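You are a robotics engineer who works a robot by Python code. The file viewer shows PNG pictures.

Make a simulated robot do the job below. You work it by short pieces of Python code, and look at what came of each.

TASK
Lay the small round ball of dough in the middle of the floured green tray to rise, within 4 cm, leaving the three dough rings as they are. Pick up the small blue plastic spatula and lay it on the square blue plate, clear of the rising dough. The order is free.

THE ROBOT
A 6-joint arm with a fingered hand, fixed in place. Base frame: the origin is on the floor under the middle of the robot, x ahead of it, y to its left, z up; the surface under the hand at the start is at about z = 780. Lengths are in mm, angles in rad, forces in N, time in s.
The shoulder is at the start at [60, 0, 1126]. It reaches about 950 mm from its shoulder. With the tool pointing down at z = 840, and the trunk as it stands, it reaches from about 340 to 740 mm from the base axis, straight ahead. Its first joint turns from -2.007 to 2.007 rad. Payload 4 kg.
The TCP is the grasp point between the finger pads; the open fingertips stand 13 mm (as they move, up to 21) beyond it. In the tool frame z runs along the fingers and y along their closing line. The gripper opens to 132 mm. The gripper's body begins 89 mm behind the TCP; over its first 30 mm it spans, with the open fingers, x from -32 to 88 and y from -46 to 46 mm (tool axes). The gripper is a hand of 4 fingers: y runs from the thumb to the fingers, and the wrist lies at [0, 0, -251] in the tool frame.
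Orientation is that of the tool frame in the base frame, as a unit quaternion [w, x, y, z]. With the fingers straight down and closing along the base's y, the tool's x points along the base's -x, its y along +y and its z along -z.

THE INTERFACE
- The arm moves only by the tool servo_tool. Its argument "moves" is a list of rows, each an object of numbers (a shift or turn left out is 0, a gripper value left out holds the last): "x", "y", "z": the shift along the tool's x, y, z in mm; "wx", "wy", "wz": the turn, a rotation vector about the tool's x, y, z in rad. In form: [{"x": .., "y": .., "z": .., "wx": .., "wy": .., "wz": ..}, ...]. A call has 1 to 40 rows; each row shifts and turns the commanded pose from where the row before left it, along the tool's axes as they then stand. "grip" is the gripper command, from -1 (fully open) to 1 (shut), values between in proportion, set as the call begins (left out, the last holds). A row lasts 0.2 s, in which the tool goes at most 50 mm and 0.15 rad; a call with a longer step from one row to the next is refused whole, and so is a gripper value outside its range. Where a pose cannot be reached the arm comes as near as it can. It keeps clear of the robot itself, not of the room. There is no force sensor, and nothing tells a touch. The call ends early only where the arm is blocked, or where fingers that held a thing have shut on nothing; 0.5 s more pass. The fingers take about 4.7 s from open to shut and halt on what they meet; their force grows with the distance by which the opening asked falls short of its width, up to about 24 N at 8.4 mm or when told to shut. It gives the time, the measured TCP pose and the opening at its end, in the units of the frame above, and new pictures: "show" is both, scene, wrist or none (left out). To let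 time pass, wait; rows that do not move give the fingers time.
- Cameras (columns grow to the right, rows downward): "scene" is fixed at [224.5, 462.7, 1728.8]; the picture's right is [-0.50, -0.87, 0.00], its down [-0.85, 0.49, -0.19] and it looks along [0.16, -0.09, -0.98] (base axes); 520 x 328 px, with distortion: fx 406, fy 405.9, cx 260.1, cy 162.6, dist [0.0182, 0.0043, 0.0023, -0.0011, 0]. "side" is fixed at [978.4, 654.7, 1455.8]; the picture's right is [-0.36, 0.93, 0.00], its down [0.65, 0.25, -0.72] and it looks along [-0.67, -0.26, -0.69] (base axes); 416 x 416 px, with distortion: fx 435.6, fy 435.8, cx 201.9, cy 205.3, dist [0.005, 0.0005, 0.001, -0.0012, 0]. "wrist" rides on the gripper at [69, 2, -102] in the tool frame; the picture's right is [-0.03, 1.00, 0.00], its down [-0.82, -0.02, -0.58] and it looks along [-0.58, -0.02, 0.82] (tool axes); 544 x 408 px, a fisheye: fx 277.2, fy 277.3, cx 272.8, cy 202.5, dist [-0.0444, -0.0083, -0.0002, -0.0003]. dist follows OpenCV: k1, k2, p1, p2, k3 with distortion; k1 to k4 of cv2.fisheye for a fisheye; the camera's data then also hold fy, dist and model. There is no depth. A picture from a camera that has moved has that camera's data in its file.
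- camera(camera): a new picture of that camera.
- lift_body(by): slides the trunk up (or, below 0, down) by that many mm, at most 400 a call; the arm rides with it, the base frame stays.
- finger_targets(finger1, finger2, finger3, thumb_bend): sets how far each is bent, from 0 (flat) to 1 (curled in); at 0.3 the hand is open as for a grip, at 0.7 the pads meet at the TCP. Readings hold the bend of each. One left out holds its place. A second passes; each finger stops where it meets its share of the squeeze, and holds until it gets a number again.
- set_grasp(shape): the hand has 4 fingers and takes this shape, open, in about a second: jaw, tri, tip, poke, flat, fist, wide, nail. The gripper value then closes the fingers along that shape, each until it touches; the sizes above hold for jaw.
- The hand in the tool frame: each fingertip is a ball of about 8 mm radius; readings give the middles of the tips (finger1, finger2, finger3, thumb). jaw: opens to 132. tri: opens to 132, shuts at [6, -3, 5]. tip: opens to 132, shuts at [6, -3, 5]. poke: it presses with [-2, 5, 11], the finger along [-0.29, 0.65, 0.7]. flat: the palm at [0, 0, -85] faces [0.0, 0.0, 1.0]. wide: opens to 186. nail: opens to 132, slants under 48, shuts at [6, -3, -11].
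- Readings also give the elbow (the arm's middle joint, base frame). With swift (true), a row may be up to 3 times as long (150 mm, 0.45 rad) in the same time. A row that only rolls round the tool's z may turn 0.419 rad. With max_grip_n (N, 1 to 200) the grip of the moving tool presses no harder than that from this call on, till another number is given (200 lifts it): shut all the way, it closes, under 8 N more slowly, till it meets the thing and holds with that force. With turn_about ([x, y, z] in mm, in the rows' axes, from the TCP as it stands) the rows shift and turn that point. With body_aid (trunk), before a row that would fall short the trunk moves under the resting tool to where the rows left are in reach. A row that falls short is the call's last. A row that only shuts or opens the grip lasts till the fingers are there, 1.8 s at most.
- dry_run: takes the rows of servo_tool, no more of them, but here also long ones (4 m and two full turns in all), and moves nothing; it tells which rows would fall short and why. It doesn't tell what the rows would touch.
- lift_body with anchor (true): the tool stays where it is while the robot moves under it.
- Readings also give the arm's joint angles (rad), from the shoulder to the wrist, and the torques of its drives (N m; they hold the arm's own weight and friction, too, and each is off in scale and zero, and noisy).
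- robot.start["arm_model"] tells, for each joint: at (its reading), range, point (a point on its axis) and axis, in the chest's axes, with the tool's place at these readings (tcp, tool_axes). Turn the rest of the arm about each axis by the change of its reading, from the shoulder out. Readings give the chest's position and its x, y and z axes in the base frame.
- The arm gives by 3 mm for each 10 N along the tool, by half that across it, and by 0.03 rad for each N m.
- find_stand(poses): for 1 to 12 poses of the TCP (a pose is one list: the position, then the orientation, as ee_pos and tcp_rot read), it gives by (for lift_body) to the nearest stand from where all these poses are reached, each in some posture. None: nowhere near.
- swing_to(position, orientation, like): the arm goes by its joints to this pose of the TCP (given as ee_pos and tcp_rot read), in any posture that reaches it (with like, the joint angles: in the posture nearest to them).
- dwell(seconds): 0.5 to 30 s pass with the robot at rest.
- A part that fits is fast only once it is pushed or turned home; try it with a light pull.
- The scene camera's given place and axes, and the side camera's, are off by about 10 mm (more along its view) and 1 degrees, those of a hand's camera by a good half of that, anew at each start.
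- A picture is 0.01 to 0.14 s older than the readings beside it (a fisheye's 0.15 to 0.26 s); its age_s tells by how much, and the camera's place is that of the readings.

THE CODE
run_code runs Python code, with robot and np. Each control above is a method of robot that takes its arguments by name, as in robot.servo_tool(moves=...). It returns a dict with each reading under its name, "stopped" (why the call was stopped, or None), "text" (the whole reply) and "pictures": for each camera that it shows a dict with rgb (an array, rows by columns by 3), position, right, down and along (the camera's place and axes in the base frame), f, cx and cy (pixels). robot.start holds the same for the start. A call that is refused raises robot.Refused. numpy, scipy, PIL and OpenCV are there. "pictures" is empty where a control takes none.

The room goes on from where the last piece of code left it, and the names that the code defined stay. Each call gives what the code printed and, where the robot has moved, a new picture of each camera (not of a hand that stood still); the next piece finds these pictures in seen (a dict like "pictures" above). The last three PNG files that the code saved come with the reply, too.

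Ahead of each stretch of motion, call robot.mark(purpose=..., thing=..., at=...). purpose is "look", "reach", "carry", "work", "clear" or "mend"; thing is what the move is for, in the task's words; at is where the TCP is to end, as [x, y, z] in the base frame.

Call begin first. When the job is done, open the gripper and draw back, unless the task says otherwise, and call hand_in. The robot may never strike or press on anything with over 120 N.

Request:
begin()

```text
The code runs in /workdir/runs/start0.
time_s: 0.0
ee_pos: [479.1, 286.0, 1040.7]
tcp_rot: [0.0, 0.0, 1.0, 0.0]
grip_width: 132.1
shape: jaw
bend: [0.3, 0.3, 0.3, 0.3]
fingertips: [[18.1, 74.0, 5.3], [-18.1, 74.0, 4.8], [-18.4, -73.9, 5.3], [18.6, -74.7, 5.3]]
joint angles: [-0.6, 0.565, 0.0, 1.62, 0.0, 0.955, -0.969]
joint torques: [0.76, -16.99, -0.17, -5.69, 0.14, -0.07, -0.03]
elbow: [259.7, 135.2, 1435.8]
trunk travel left (down, up): [-833.0, 157.0]
chest position: [-0.1, -0.1, 1125.9]
chest axes: [[1.0, 0.0, 0.0], [0.0, 1.0, 0.0], [0.0, 0.0, 1.0]]
at 0 s; pictures: scene, wrist, side
```

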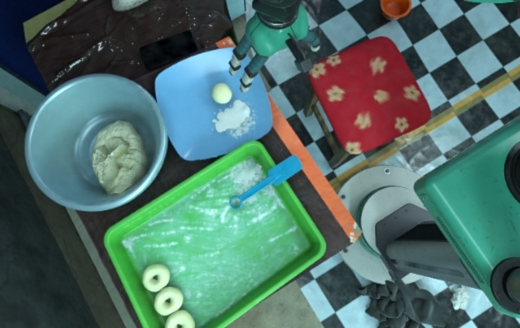

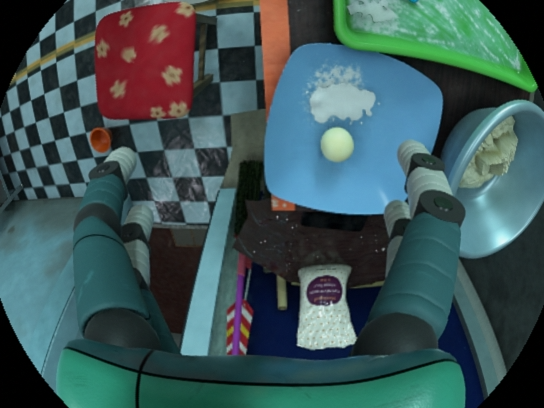

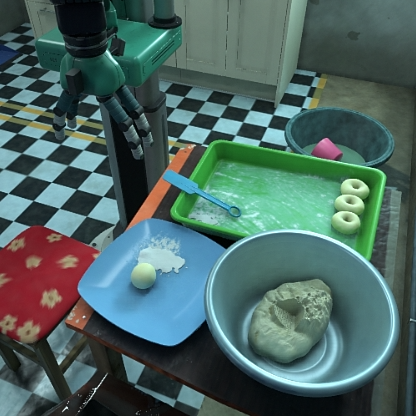

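```python
import cv2, json
from PIL import Image
s=robot.start
print({k:(v if k not in('pictures','text') else None) for k,v in s.items()})
for k,p in s['pictures'].items():
    print(k,{a:b for a,b in p.items() if a!='rgb'})
def save(name,rgb,box=None,sc=3):
    if box is not None:
        x0,y0,x1,y1=box; rgb=rgb[y0:y1,x0:x1]
    im=cv2.resize(np.ascontiguousarray(rgb),None,fx=sc,fy=sc,interpolation=cv2.INTER_CUBIC)
    Image.fromarray(im).save(name)
P0=s['pictures']
save('a.png',P0['scene']['rgb'],sc=3);save('b.png',P0['side']['rgb'],sc=3);save('c.png',P0['wrist']['rgb'],sc=2.5)
```

```text
{'stopped': None, 'text': None, 'time_s': 0.0, 'ee_pos': [479.1, 286.0, 1040.7], 'tcp_rot': [0.0, 0.0, 1.0, 0.0], 'grip_width': 132.1, 'shape': 'jaw', 'bend': [0.3, 0.3, 0.3, 0.3], 'fingertips': [[18.1, 74.0, 5.3], [-18.1, 74.0, 4.8], [-18.4, -73.9, 5.3], [18.6, -74.7, 5.3]], 'joint angles': [-0.6, 0.565, 0.0, 1.62, 0.0, 0.955, -0.969], 'joint torques': [0.76, -16.99, -0.17, -5.69, 0.14, -0.07, -0.03], 'elbow': [259.7, 135.2, 1435.8], 'trunk travel left (down, up)': [-833.0, 157.0], 'chest position': [-0.1, -0.1, 1125.9], 'chest axes': [[1.0, 0.0, 0.0], [0.0, 1.0, 0.0], [0.0, 0.0, 1.0]], 'pictures': None, 'arm_model': {'at': [-0.60092, 0.56601, 0.0, 1.62001, -0.00052, 0.95557, -0.96866], 'range': [[-1.95477, 1.95477], [-0.31416, 2.70526], [0.0, 0.0], [0.03491, 2.56563], [-2.86234, 2.86234], [-2.00713, 2.00713], [-3.00197, 3.00197]], 'point': [[60.0, 0.0, -100.0], [60.0, 0.0, 0.0], [111.7, 35.5, 98.7], [258.4, 136.0, 309.0], [340.8, 192.5, 284.0], [478.3, 286.8, 166.2], [478.3, 286.7, 96.2]], 'axis': [[0.0, 0.0, -1.0], [-0.5655, 0.8248, 0.0], [0.0, 0.0, 0.0], [-0.5655, 0.8248, 0.0], [0.6735, 0.4618, -0.5772], [-0.5657, 0.8246, -0.0005], [0.0002, -0.0004, -1.0]], 'slides': [False, False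, False, False, False, False, False], 'tcp': [478.3, 286.7, -85.1], 'tool_axes': [[-1.0, 0.0007, -0.0002], [0.0007, 1.0, -0.0004], [0.0002, -0.0004, -1.0]]}}
scene {'position': array([ 224.5,  462.7, 1728.8]), 'right': array([-0.498 , -0.8672,  0.    ]), 'down': array([-0.8521,  0.4893, -0.1856]), 'along': array([ 0.1609, -0.0924, -0.9826]), 'f': 406.0, 'cx': 260.1, 'cy': 162.6, 'fy': 405.9, 'dist': array([ 0.0182,  0.0043,  0.0023, -0.0011,  0.    ]), 'model': 'radial', 'age_s': 0.028}
wrist {'position': array([ 409.4,  288. , 1142.6]), 'right': array([2.700e-02, 9.997e-01, 5.000e-04]), 'down': array([ 0.8157, -0.0223,  0.578 ]), 'along': array([ 0.5778, -0.0153, -0.816 ]), 'f': 277.2, 'cx': 272.8, 'cy': 202.5, 'fy': 277.3, 'dist': array([-0.0444, -0.0083, -0.0002, -0.0003]), 'model': 'fisheye', 'age_s': 0.181}
side {'position': array([ 978.4,  654.7, 1455.8]), 'right': array([-0.3571,  0.9341,  0.    ]), 'down': array([ 0.6463,  0.2471, -0.7219]), 'along': array([-0.6744, -0.2578, -0.6919]), 'f': 435.6, 'cx': 201.9, 'cy': 205.3, 'fy': 435.8, 'dist': array([ 0.005 ,  0.0005,  0.001 , -0.0012,  0.    ]), 'model': 'radial', 'age_s': 0.053}
at 0 s; pictures: a.png, b.png, c.png
```

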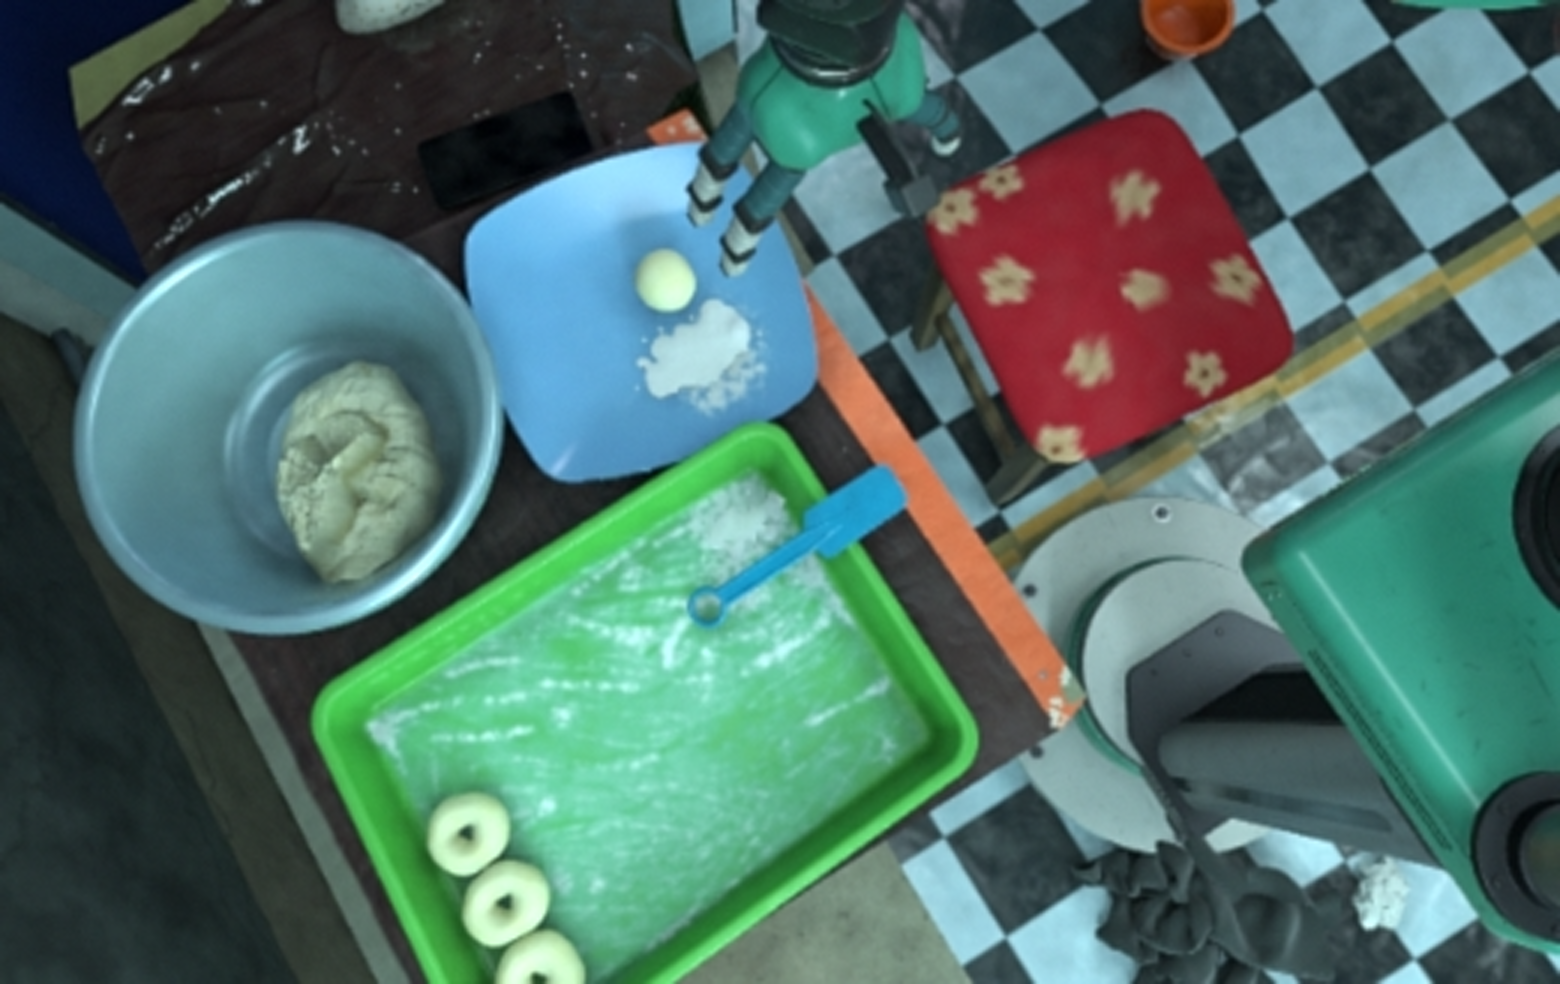

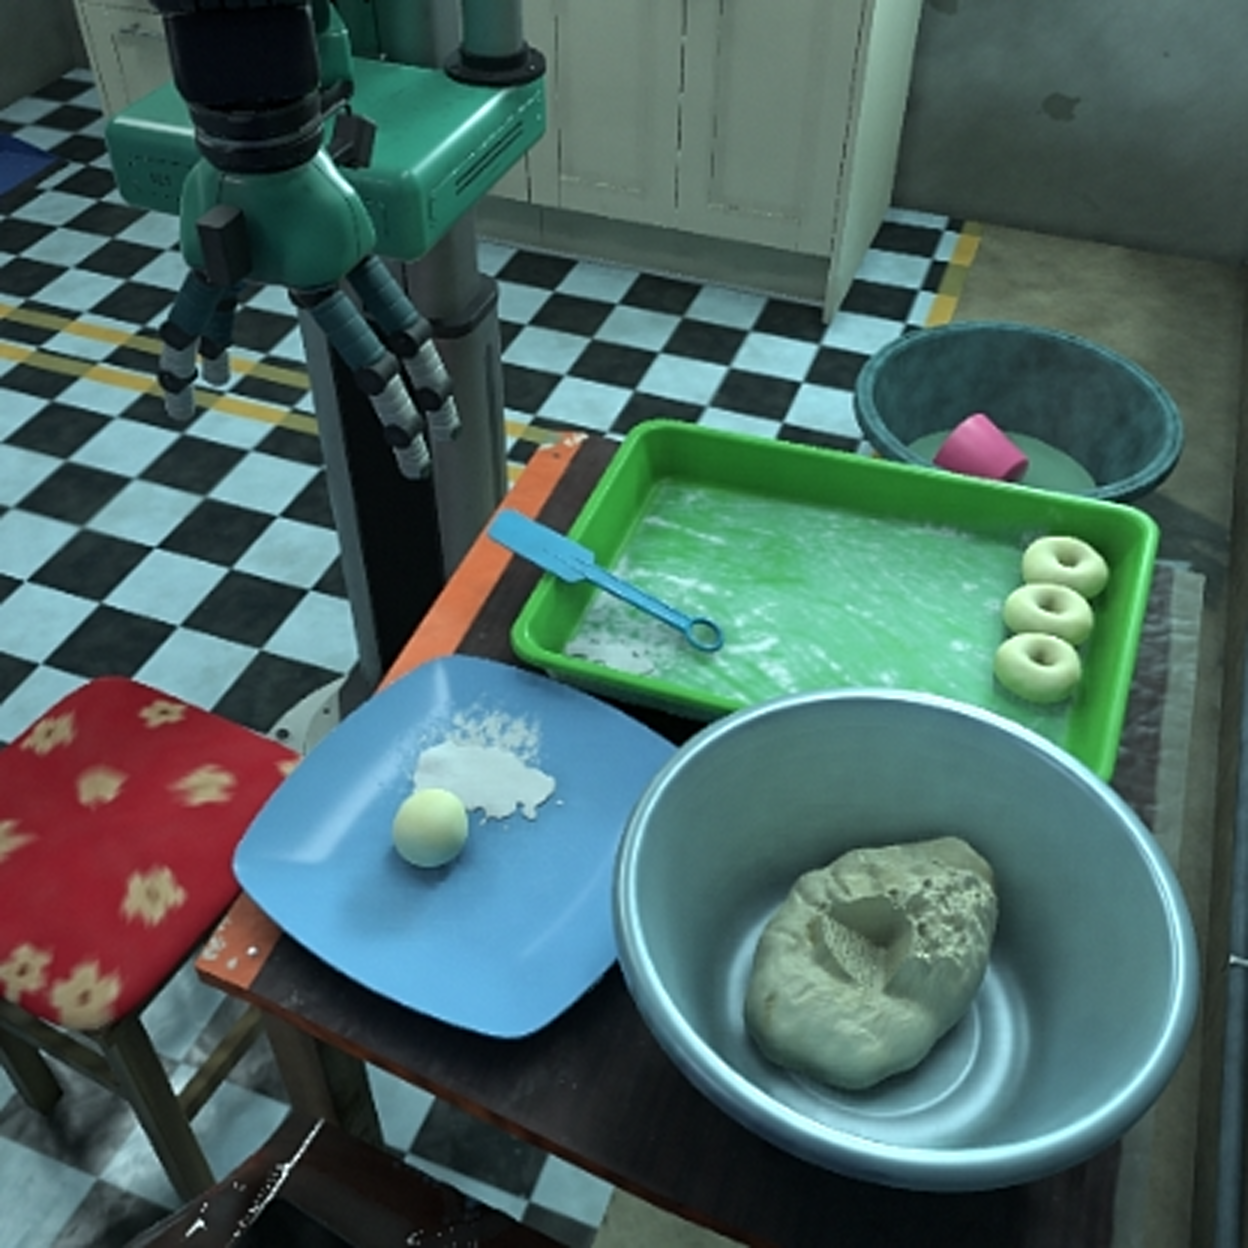

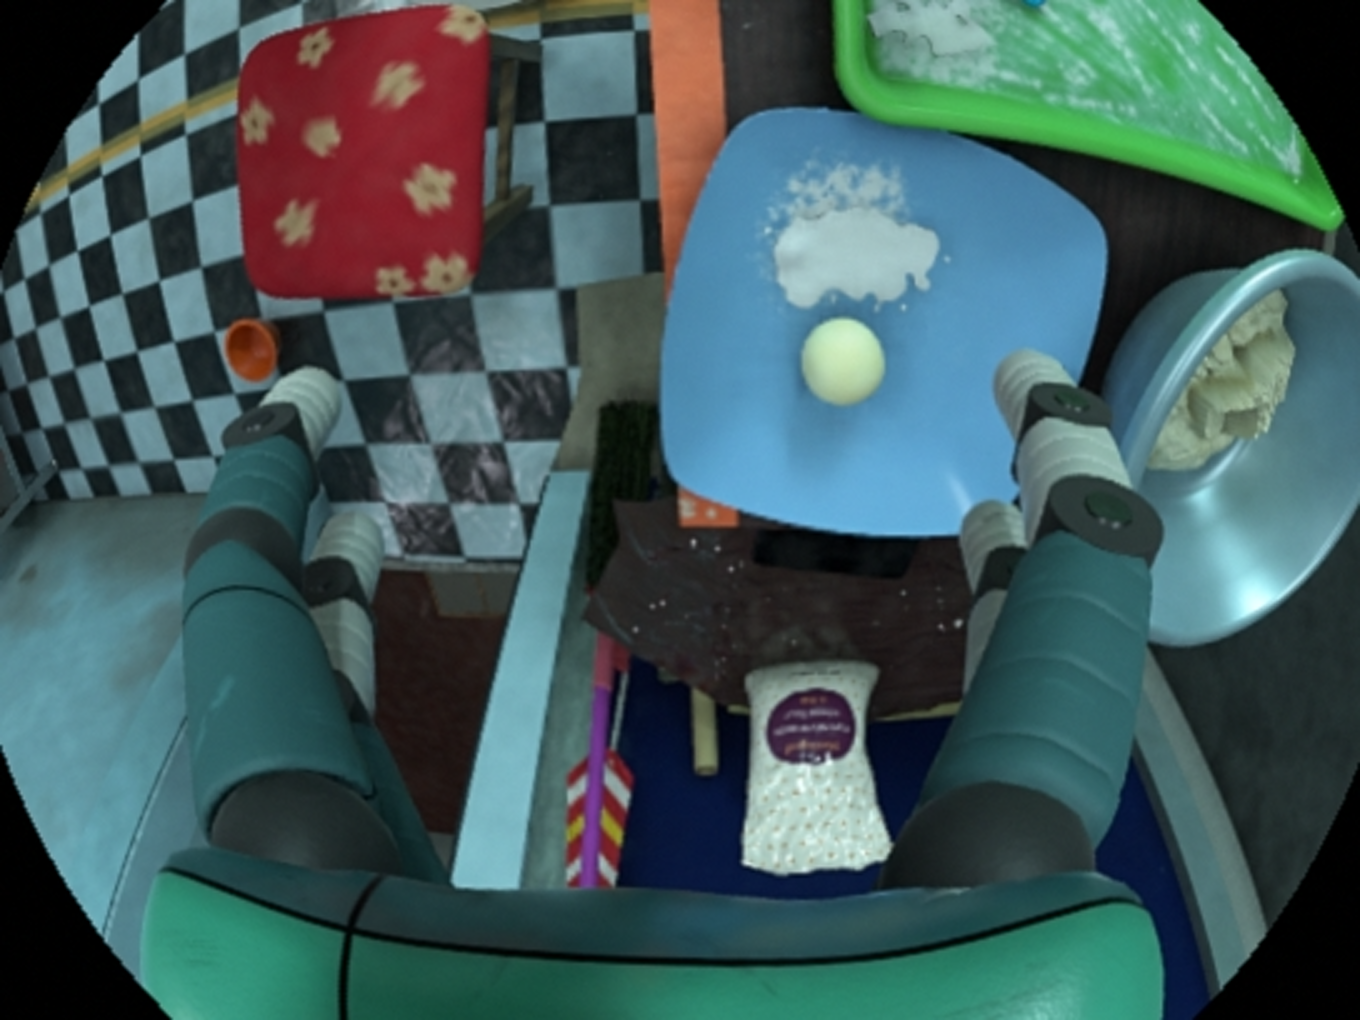

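```python
from scipy.spatial.transform import Rotation as Rot
from scipy.optimize import least_squares
def Kof(p): return np.array([[p['f'],0,p['cx']],[0,p.get('fy',p['f']),p['cy']],[0,0,1.]])
def Rof(p):
    M=np.array([p['right'],p['down'],p['along']],float)
    u,_,v=np.linalg.svd(M); return u@v
def ray(p,uv):
    pt=np.array([[uv]],float)
    if p['model']=='fisheye': n=cv2.fisheye.undistortPoints(pt,Kof(p),np.array(p['dist'],float))[0,0]
    else: n=cv2.undistortPoints(pt,Kof(p),np.array(p['dist'],float))[0,0]
    d=Rof(p).T@np.array([n[0],n[1],1]); return np.array(p['position'],float),d/np.linalg.norm(d)
def proj(p,X):
    X=np.atleast_2d(np.array(X,float)); c=(X-p['position'])@Rof(p).T
    if p['model']=='fisheye':
        r=np.hypot(c[:,0],c[:,1]); th=np.arctan2(r,c[:,2]); k=p['dist']
        td=th*(1+k[0]*th**2+k[1]*th**4+k[2]*th**6+k[3]*th**8)
        return np.c_[p['f']*td*c[:,0]/r+p['cx'],p['fy']*td*c[:,1]/r+p['cy']]
    return cv2.projectPoints(c.reshape(-1,1,3),np.zeros(3),np.zeros(3),Kof(p),np.array(p['dist'],float))[0][:,0]
def onz(p,uv,z):
    o,d=ray(p,uv); return o+d*(z-o[2])/d[2]
def tri(obs):
    A=np.zeros((3,3));b=np.zeros(3);rs=[]
    for p,uv in obs:
        o,d=ray(p,uv);M=np.eye(3)-np.outer(d,d);A+=M;b+=M@o;rs.append((o,M))
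    X=np.linalg.solve(A,b); return X.round(1),[round(float(np.linalg.norm(M@(X-o))),1) for o,M in rs]
def crop(name,rgb,box,sc=8,step=10,pts=None):
    x0,y0,x1,y1=box
    im=cv2.resize(np.ascontiguousarray(rgb[y0:y1,x0:x1]),None,fx=sc,fy=sc,interpolation=cv2.INTER_CUBIC)
    for x in range(-(-x0//step)*step,x1,step):
        X=int((x-x0+.5)*sc); cv2.line(im,(X,0),(X,10),(255,255,0),1); cv2.putText(im,str(x),(X-12,22),0,0.4,(255,255,0),1)
        for y in range(-(-y0//step)*step,y1,step):
            cv2.circle(im,(X,int((y-y0+.5)*sc)),1,(255,0,0),-1)
    for y in range(-(-y0//step)*step,y1,step):
        Y=int((y-y0+.5)*sc); cv2.line(im,(0,Y),(10,Y),(255,255,0),1); cv2.putText(im,str(y),(12,Y+4),0,0.4,(255,255,0),1)
    if pts is not None:
        for u,v in pts: cv2.circle(im,(int((u-x0+.5)*sc),int((v-y0+.5)*sc)),2,(255,0,255),-1)
    Image.fromarray(im).save(name)
crop('a.png',P0['scene']['rgb'],(200,130,320,230),10)
crop('b.png',P0['side']['rgb'],(150,150,270,240),10)
crop('c.png',P0['scene']['rgb'],(145,10,335,170),7)
```

```text
at 0 s; pictures: a.png, b.png, c.png
```

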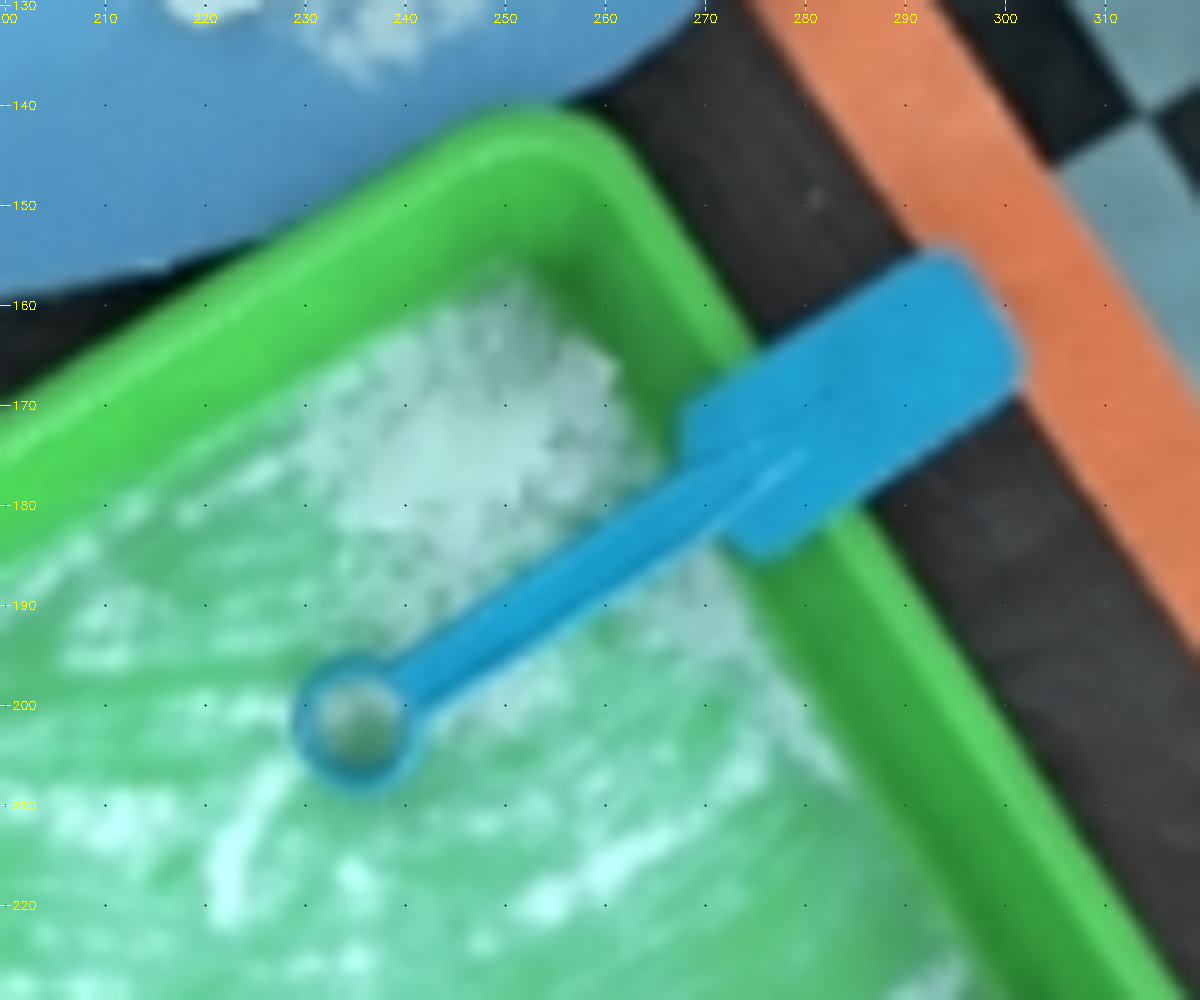

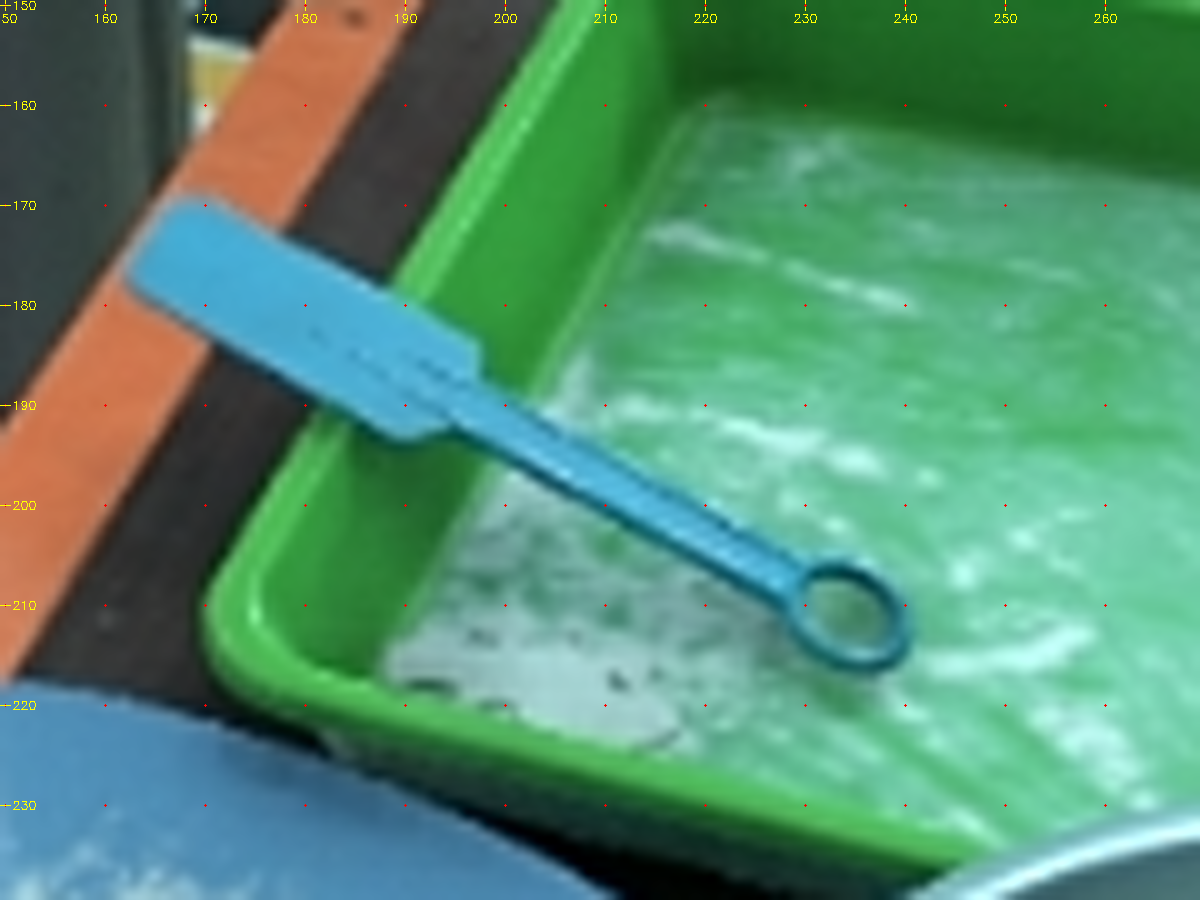

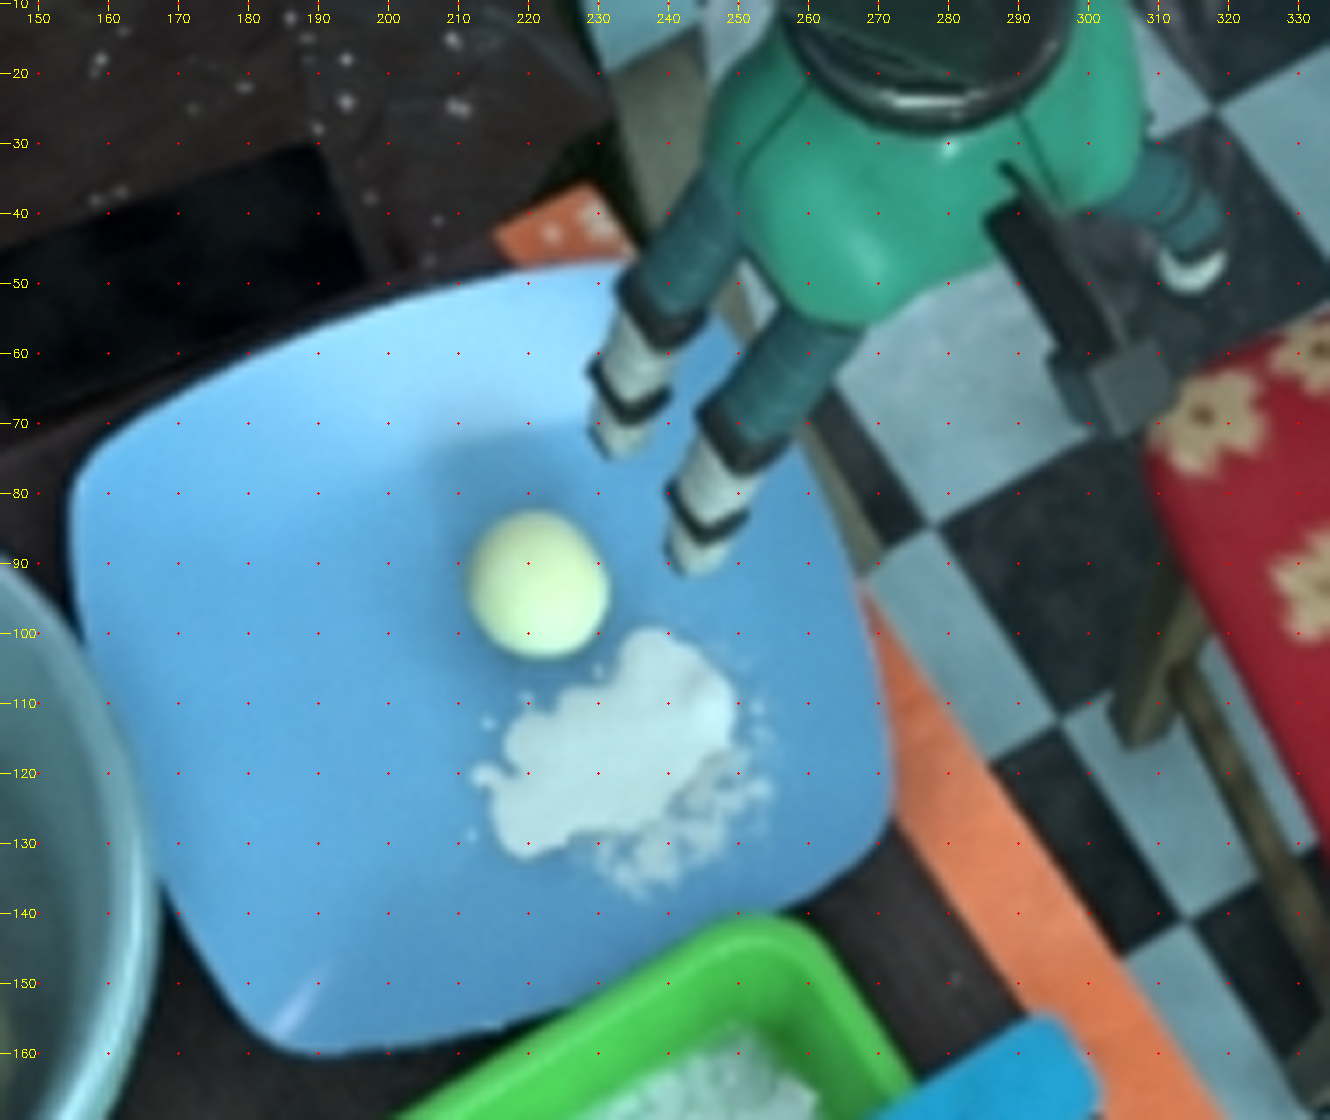

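```python
sc,sd,wr=P0['scene'],P0['side'],P0['wrist']
def f3(x,y,s=3): return ((x+.5)/s-.5,(y+.5)/s-.5)
print('ball',tri([(sc,(221.5,93)),(sd,f3(430,827)),(wr,f3(843,361,2.5))]))
print('ball ss',tri([(sc,(221.5,93)),(sd,f3(430,827))]))
print('ball sw',tri([(wr,f3(843,361,2.5)),(sd,f3(430,827))]))
print('ring',tri([(sc,(235.2,201.7)),(sd,(234.4,211.1))]))
print('blade tip',tri([(sc,(298.6,160.3)),(sd,(164.5,172.7))]))
print('neck',tri([(sc,(269,179.8)),(sd,(196,190))]))
print('table corner',tri([(sc,(228.5,35.6)),(sd,f3(196,965)),(wr,f3(679,526,2.5))]))
print('table corner2',tri([(sc,f3(1085,705)),(sd,f3(541,445))]))
print('donut',tri([(sc,f3(467,832)),(sd,f3(1040,657))]),tri([(sc,f3(505,902)),(sd,f3(1050,607))]))
def Rq(q): return Rot.from_quat([q[1],q[2],q[3],q[0]]).as_matrix()
tips=np.array(s['ee_pos'])+np.array(s['fingertips'])@Rq(s['tcp_rot']).T
print(tips)
crop('a.png',sc['rgb'],(210,20,330,110),10,pts=proj(sc,tips))
crop('b.png',sd['rgb'],(40,80,170,170),10,pts=proj(sd,tips))
crop('c.png',wr['rgb'],(60,0,480,260),3,20,pts=proj(wr,tips))
```

```text
ball (array([560.3, 373.4, 805.7]), [7.9, 4.9, 6.0])
ball ss (array([563.9, 376.5, 813.7]), [4.5, 4.5])
ball sw (array([555.6, 373.4, 800.2]), [2.3, 2.3])
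ring (array([325.6, 475.1, 793.2]), [5.2, 5.2])
blade tip (array([327.7, 311.8, 855.5]), [7.2, 7.2])
neck (array([326.5, 385.7, 827.3]), [5.8, 5.8])
table corner (array([686.3, 282.6, 786.7]), [11.9, 6.2, 9.0])
table corner2 (array([114.5, 256.2, 759.9]), [5.2, 5.2])
donut (array([268.9, 706.3, 799.3]), [3.3, 3.3]) (array([211.3, 705.9, 796.7]), [4.0, 4.0])
[[ 461.   360.  1035.4]
 [ 497.2  360.  1035.9]
 [ 497.5  212.1 1035.4]
 [ 460.5  211.3 1035.4]]
at 0 s; pictures: a.png, b.png, c.png
```

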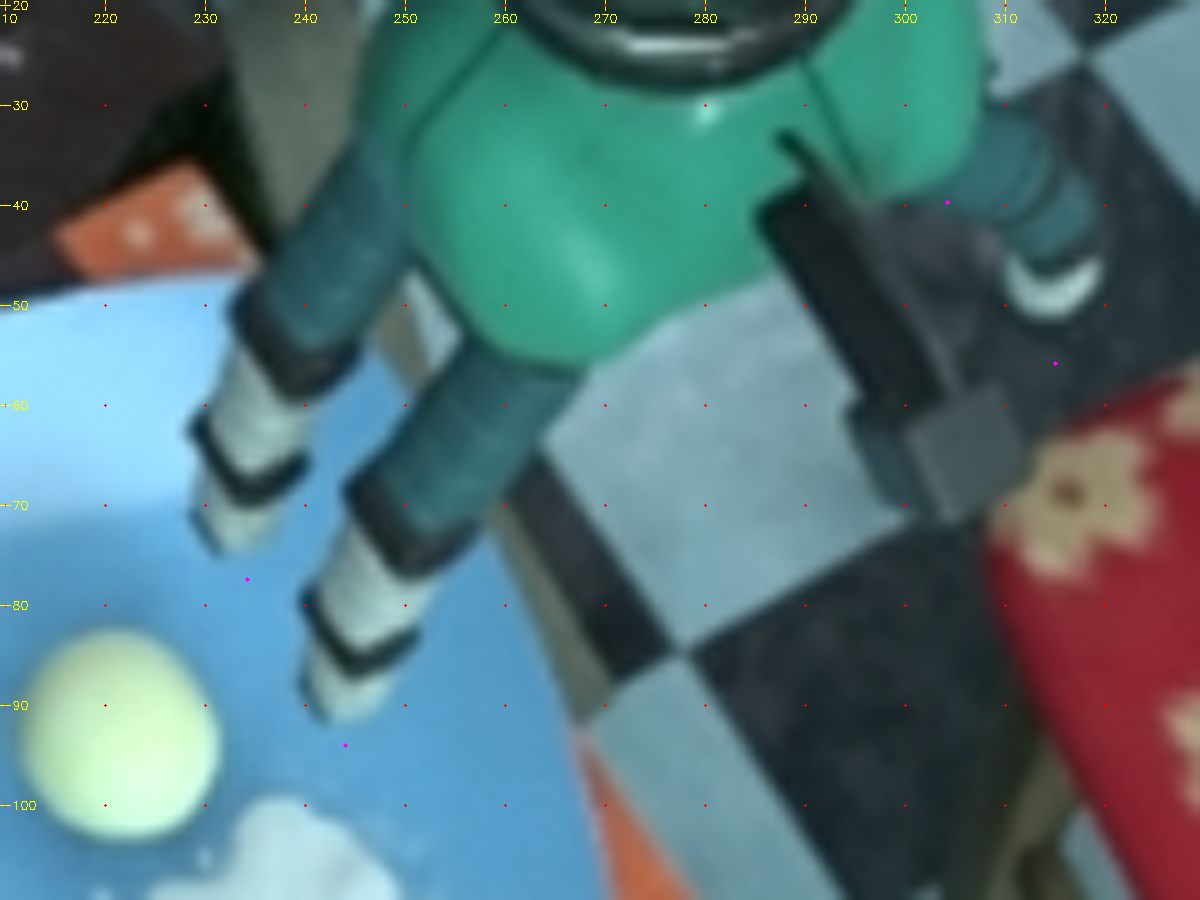

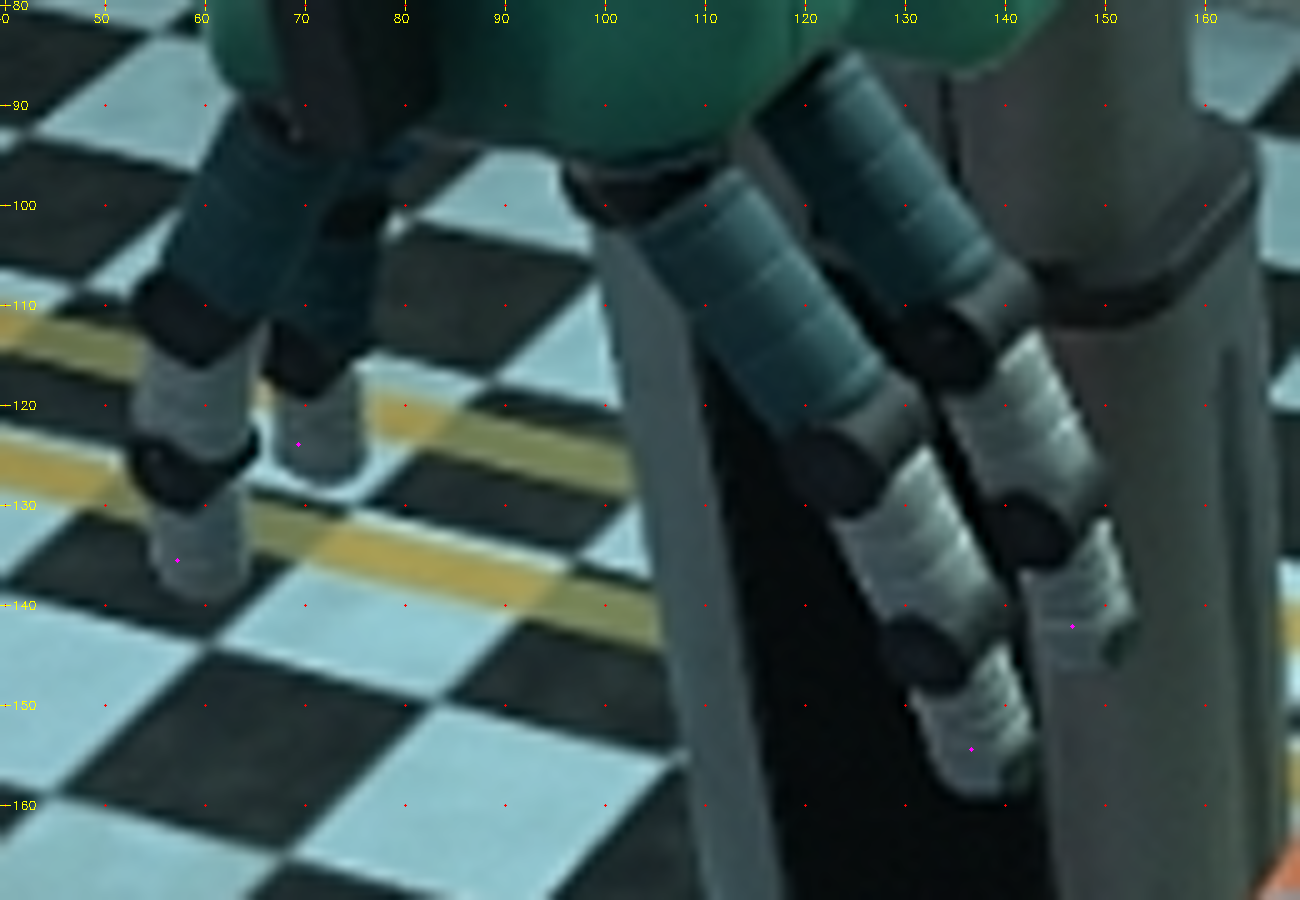

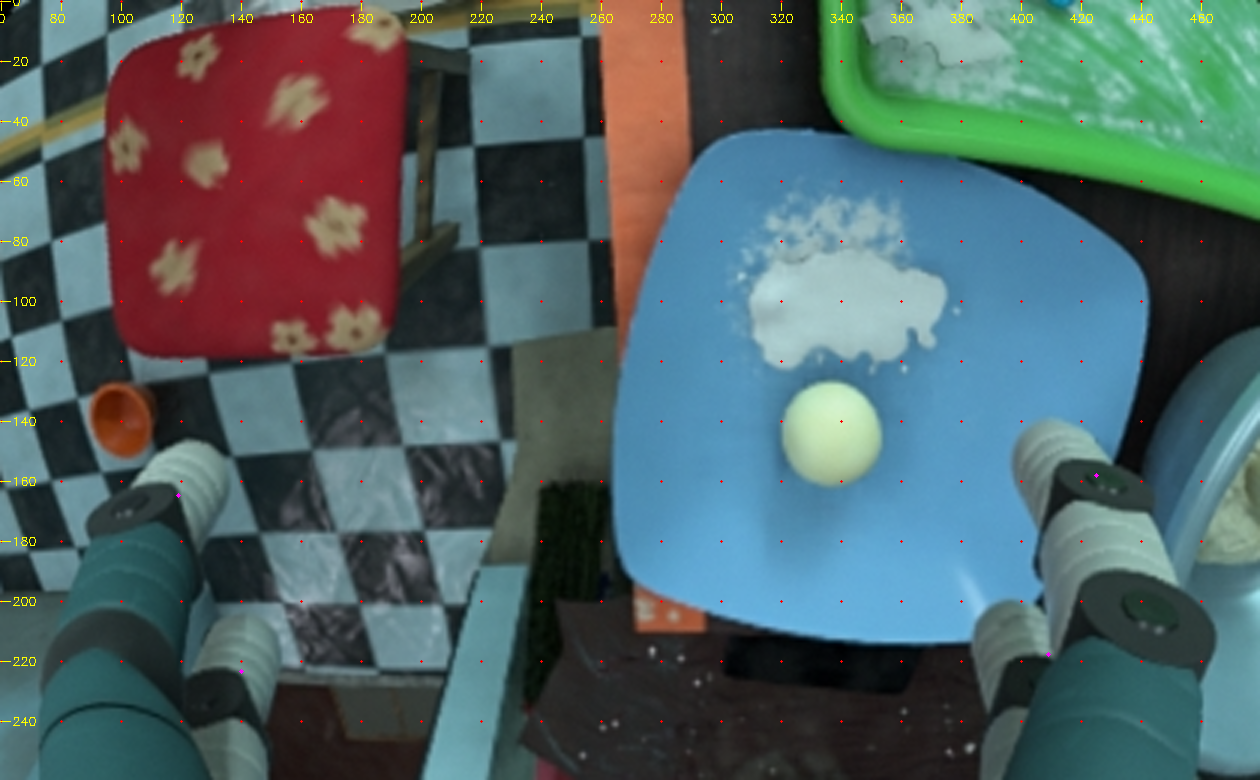

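```python
crop('a.png',sd['rgb'],(0,210,220,360),6)
crop('b.png',wr['rgb'],(255,30,455,240),6)
crop('c.png',wr['rgb'],(70,0,270,240),6)
```

```text
at 0 s; pictures: a.png, b.png, c.png
```

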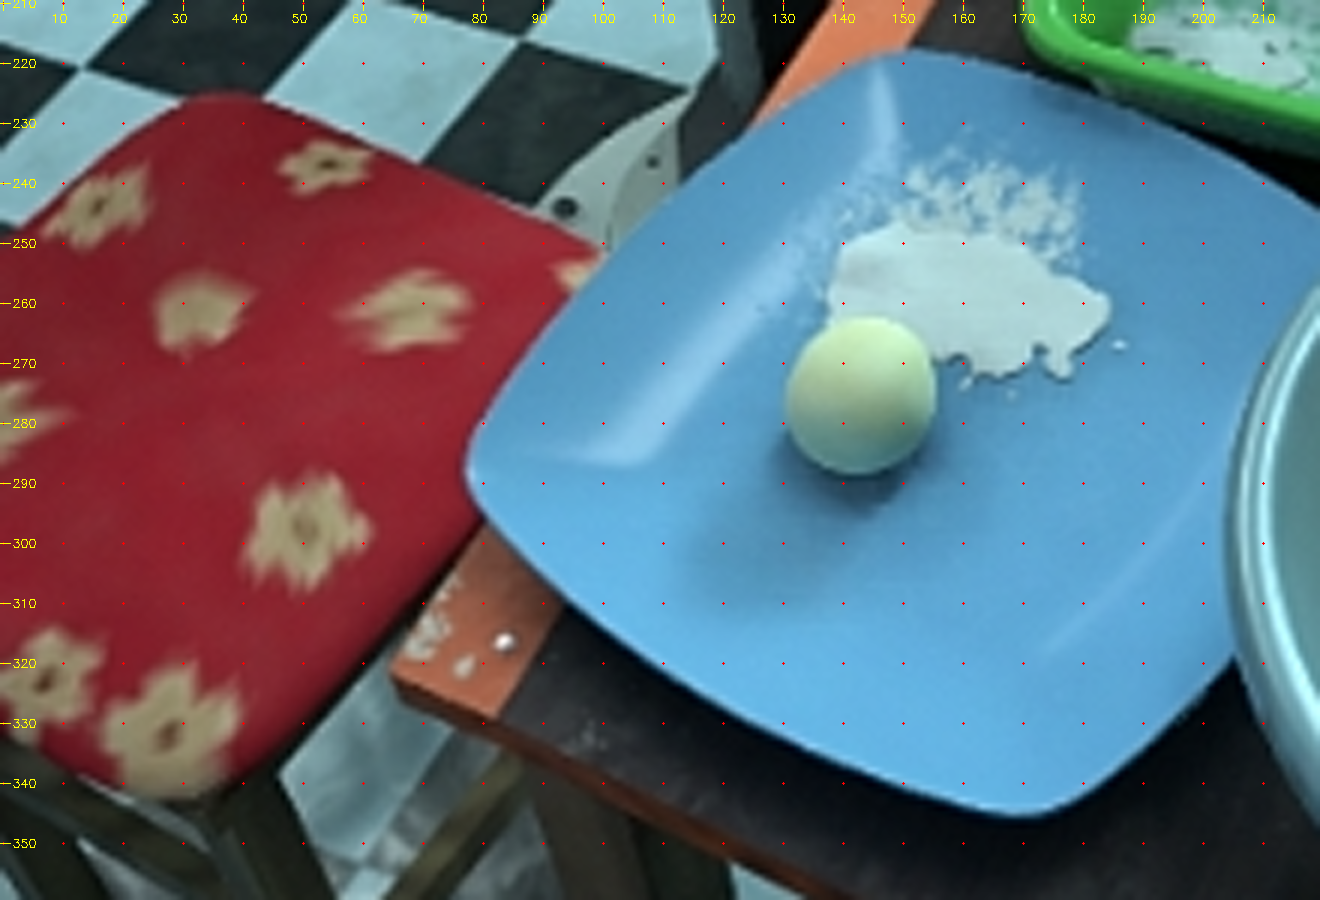

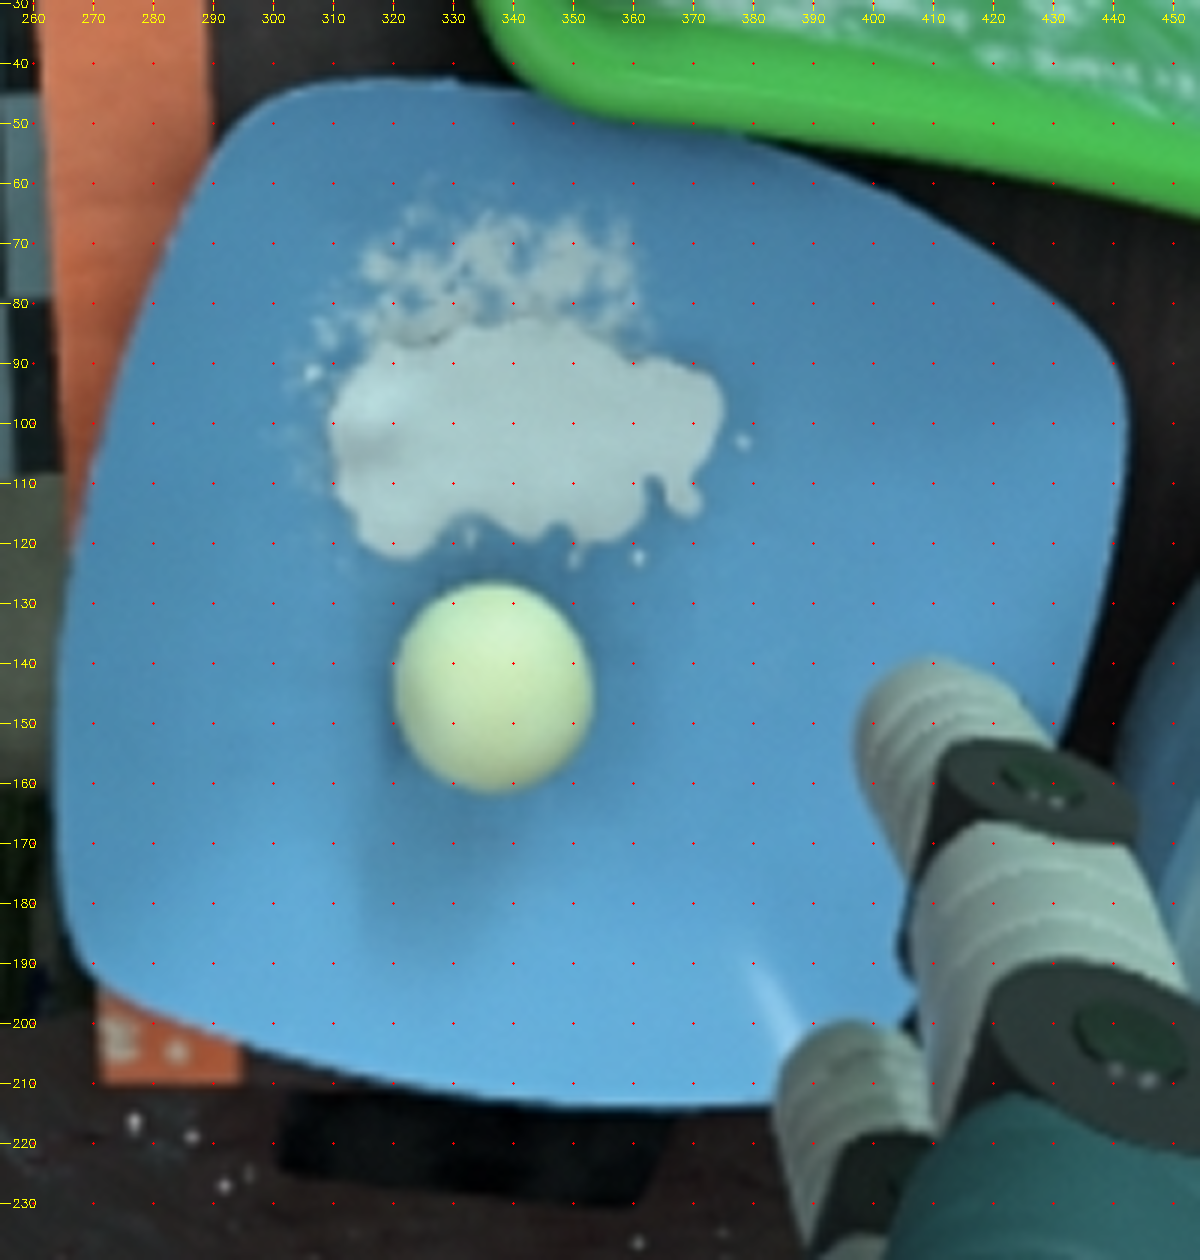

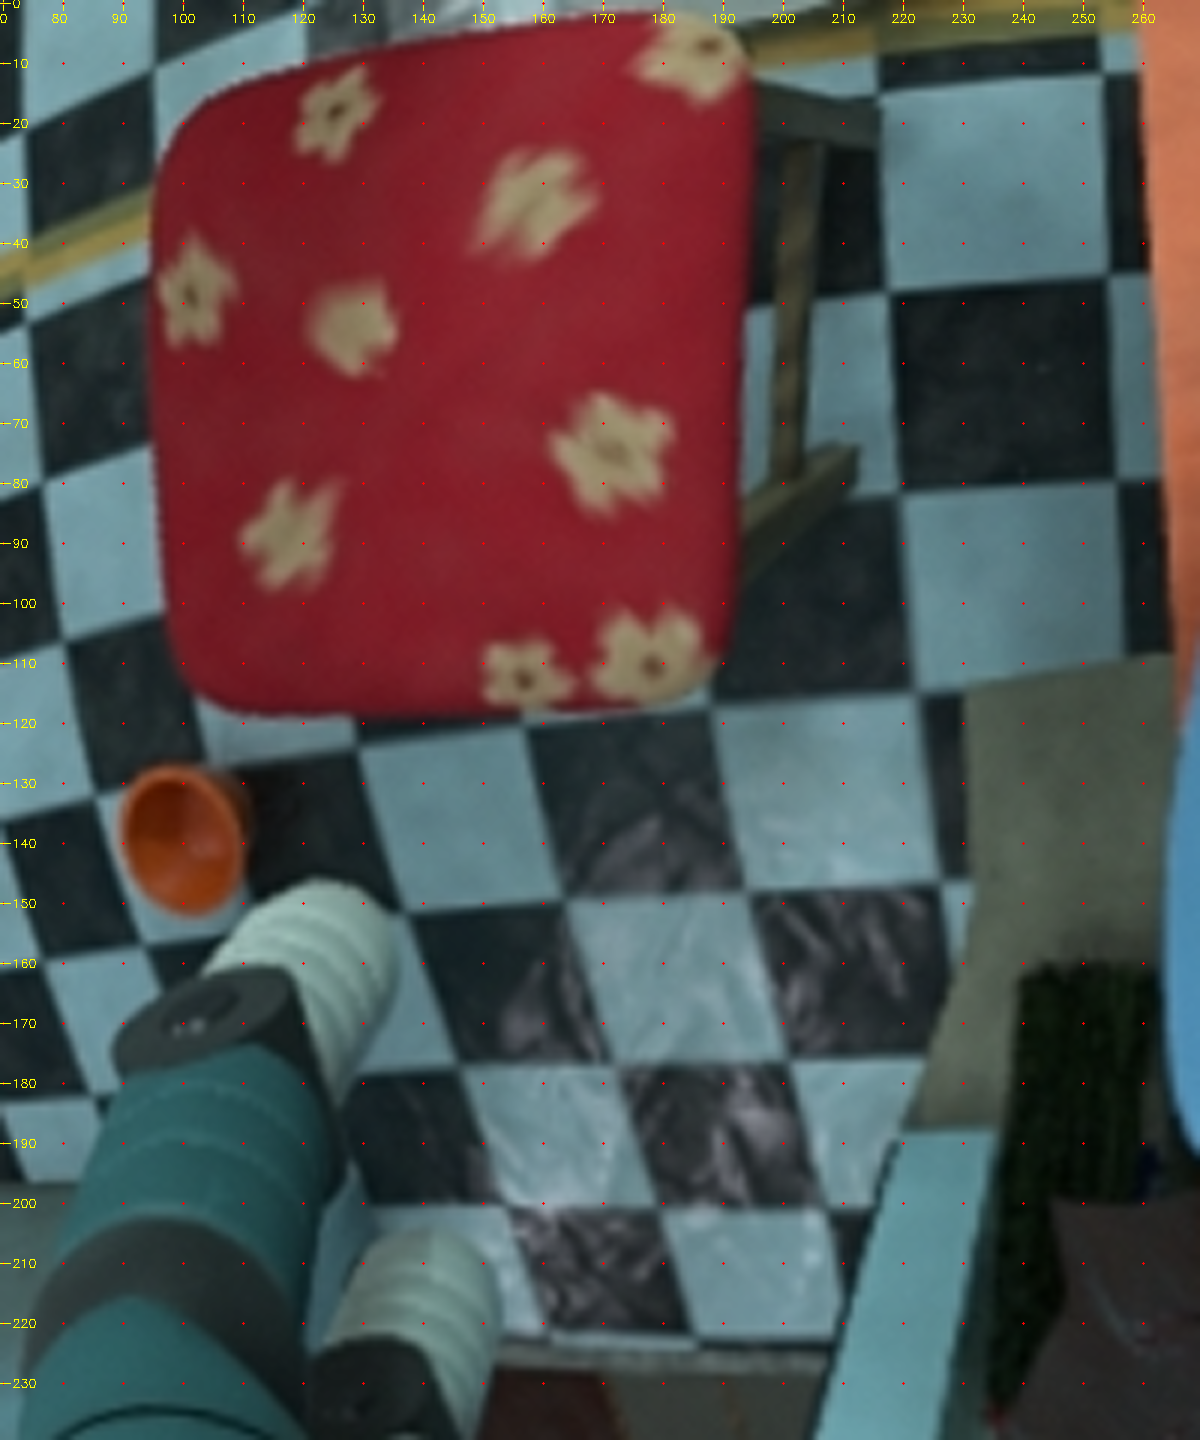

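```python
crop('a.png',sc['rgb'],(270,0,470,180),6)
crop('b.png',sc['rgb'],(90,130,370,328),5)
crop('c.png',sd['rgb'],(160,125,400,275),6)
```

```text
at 0 s; pictures: a.png, b.png, c.png
```

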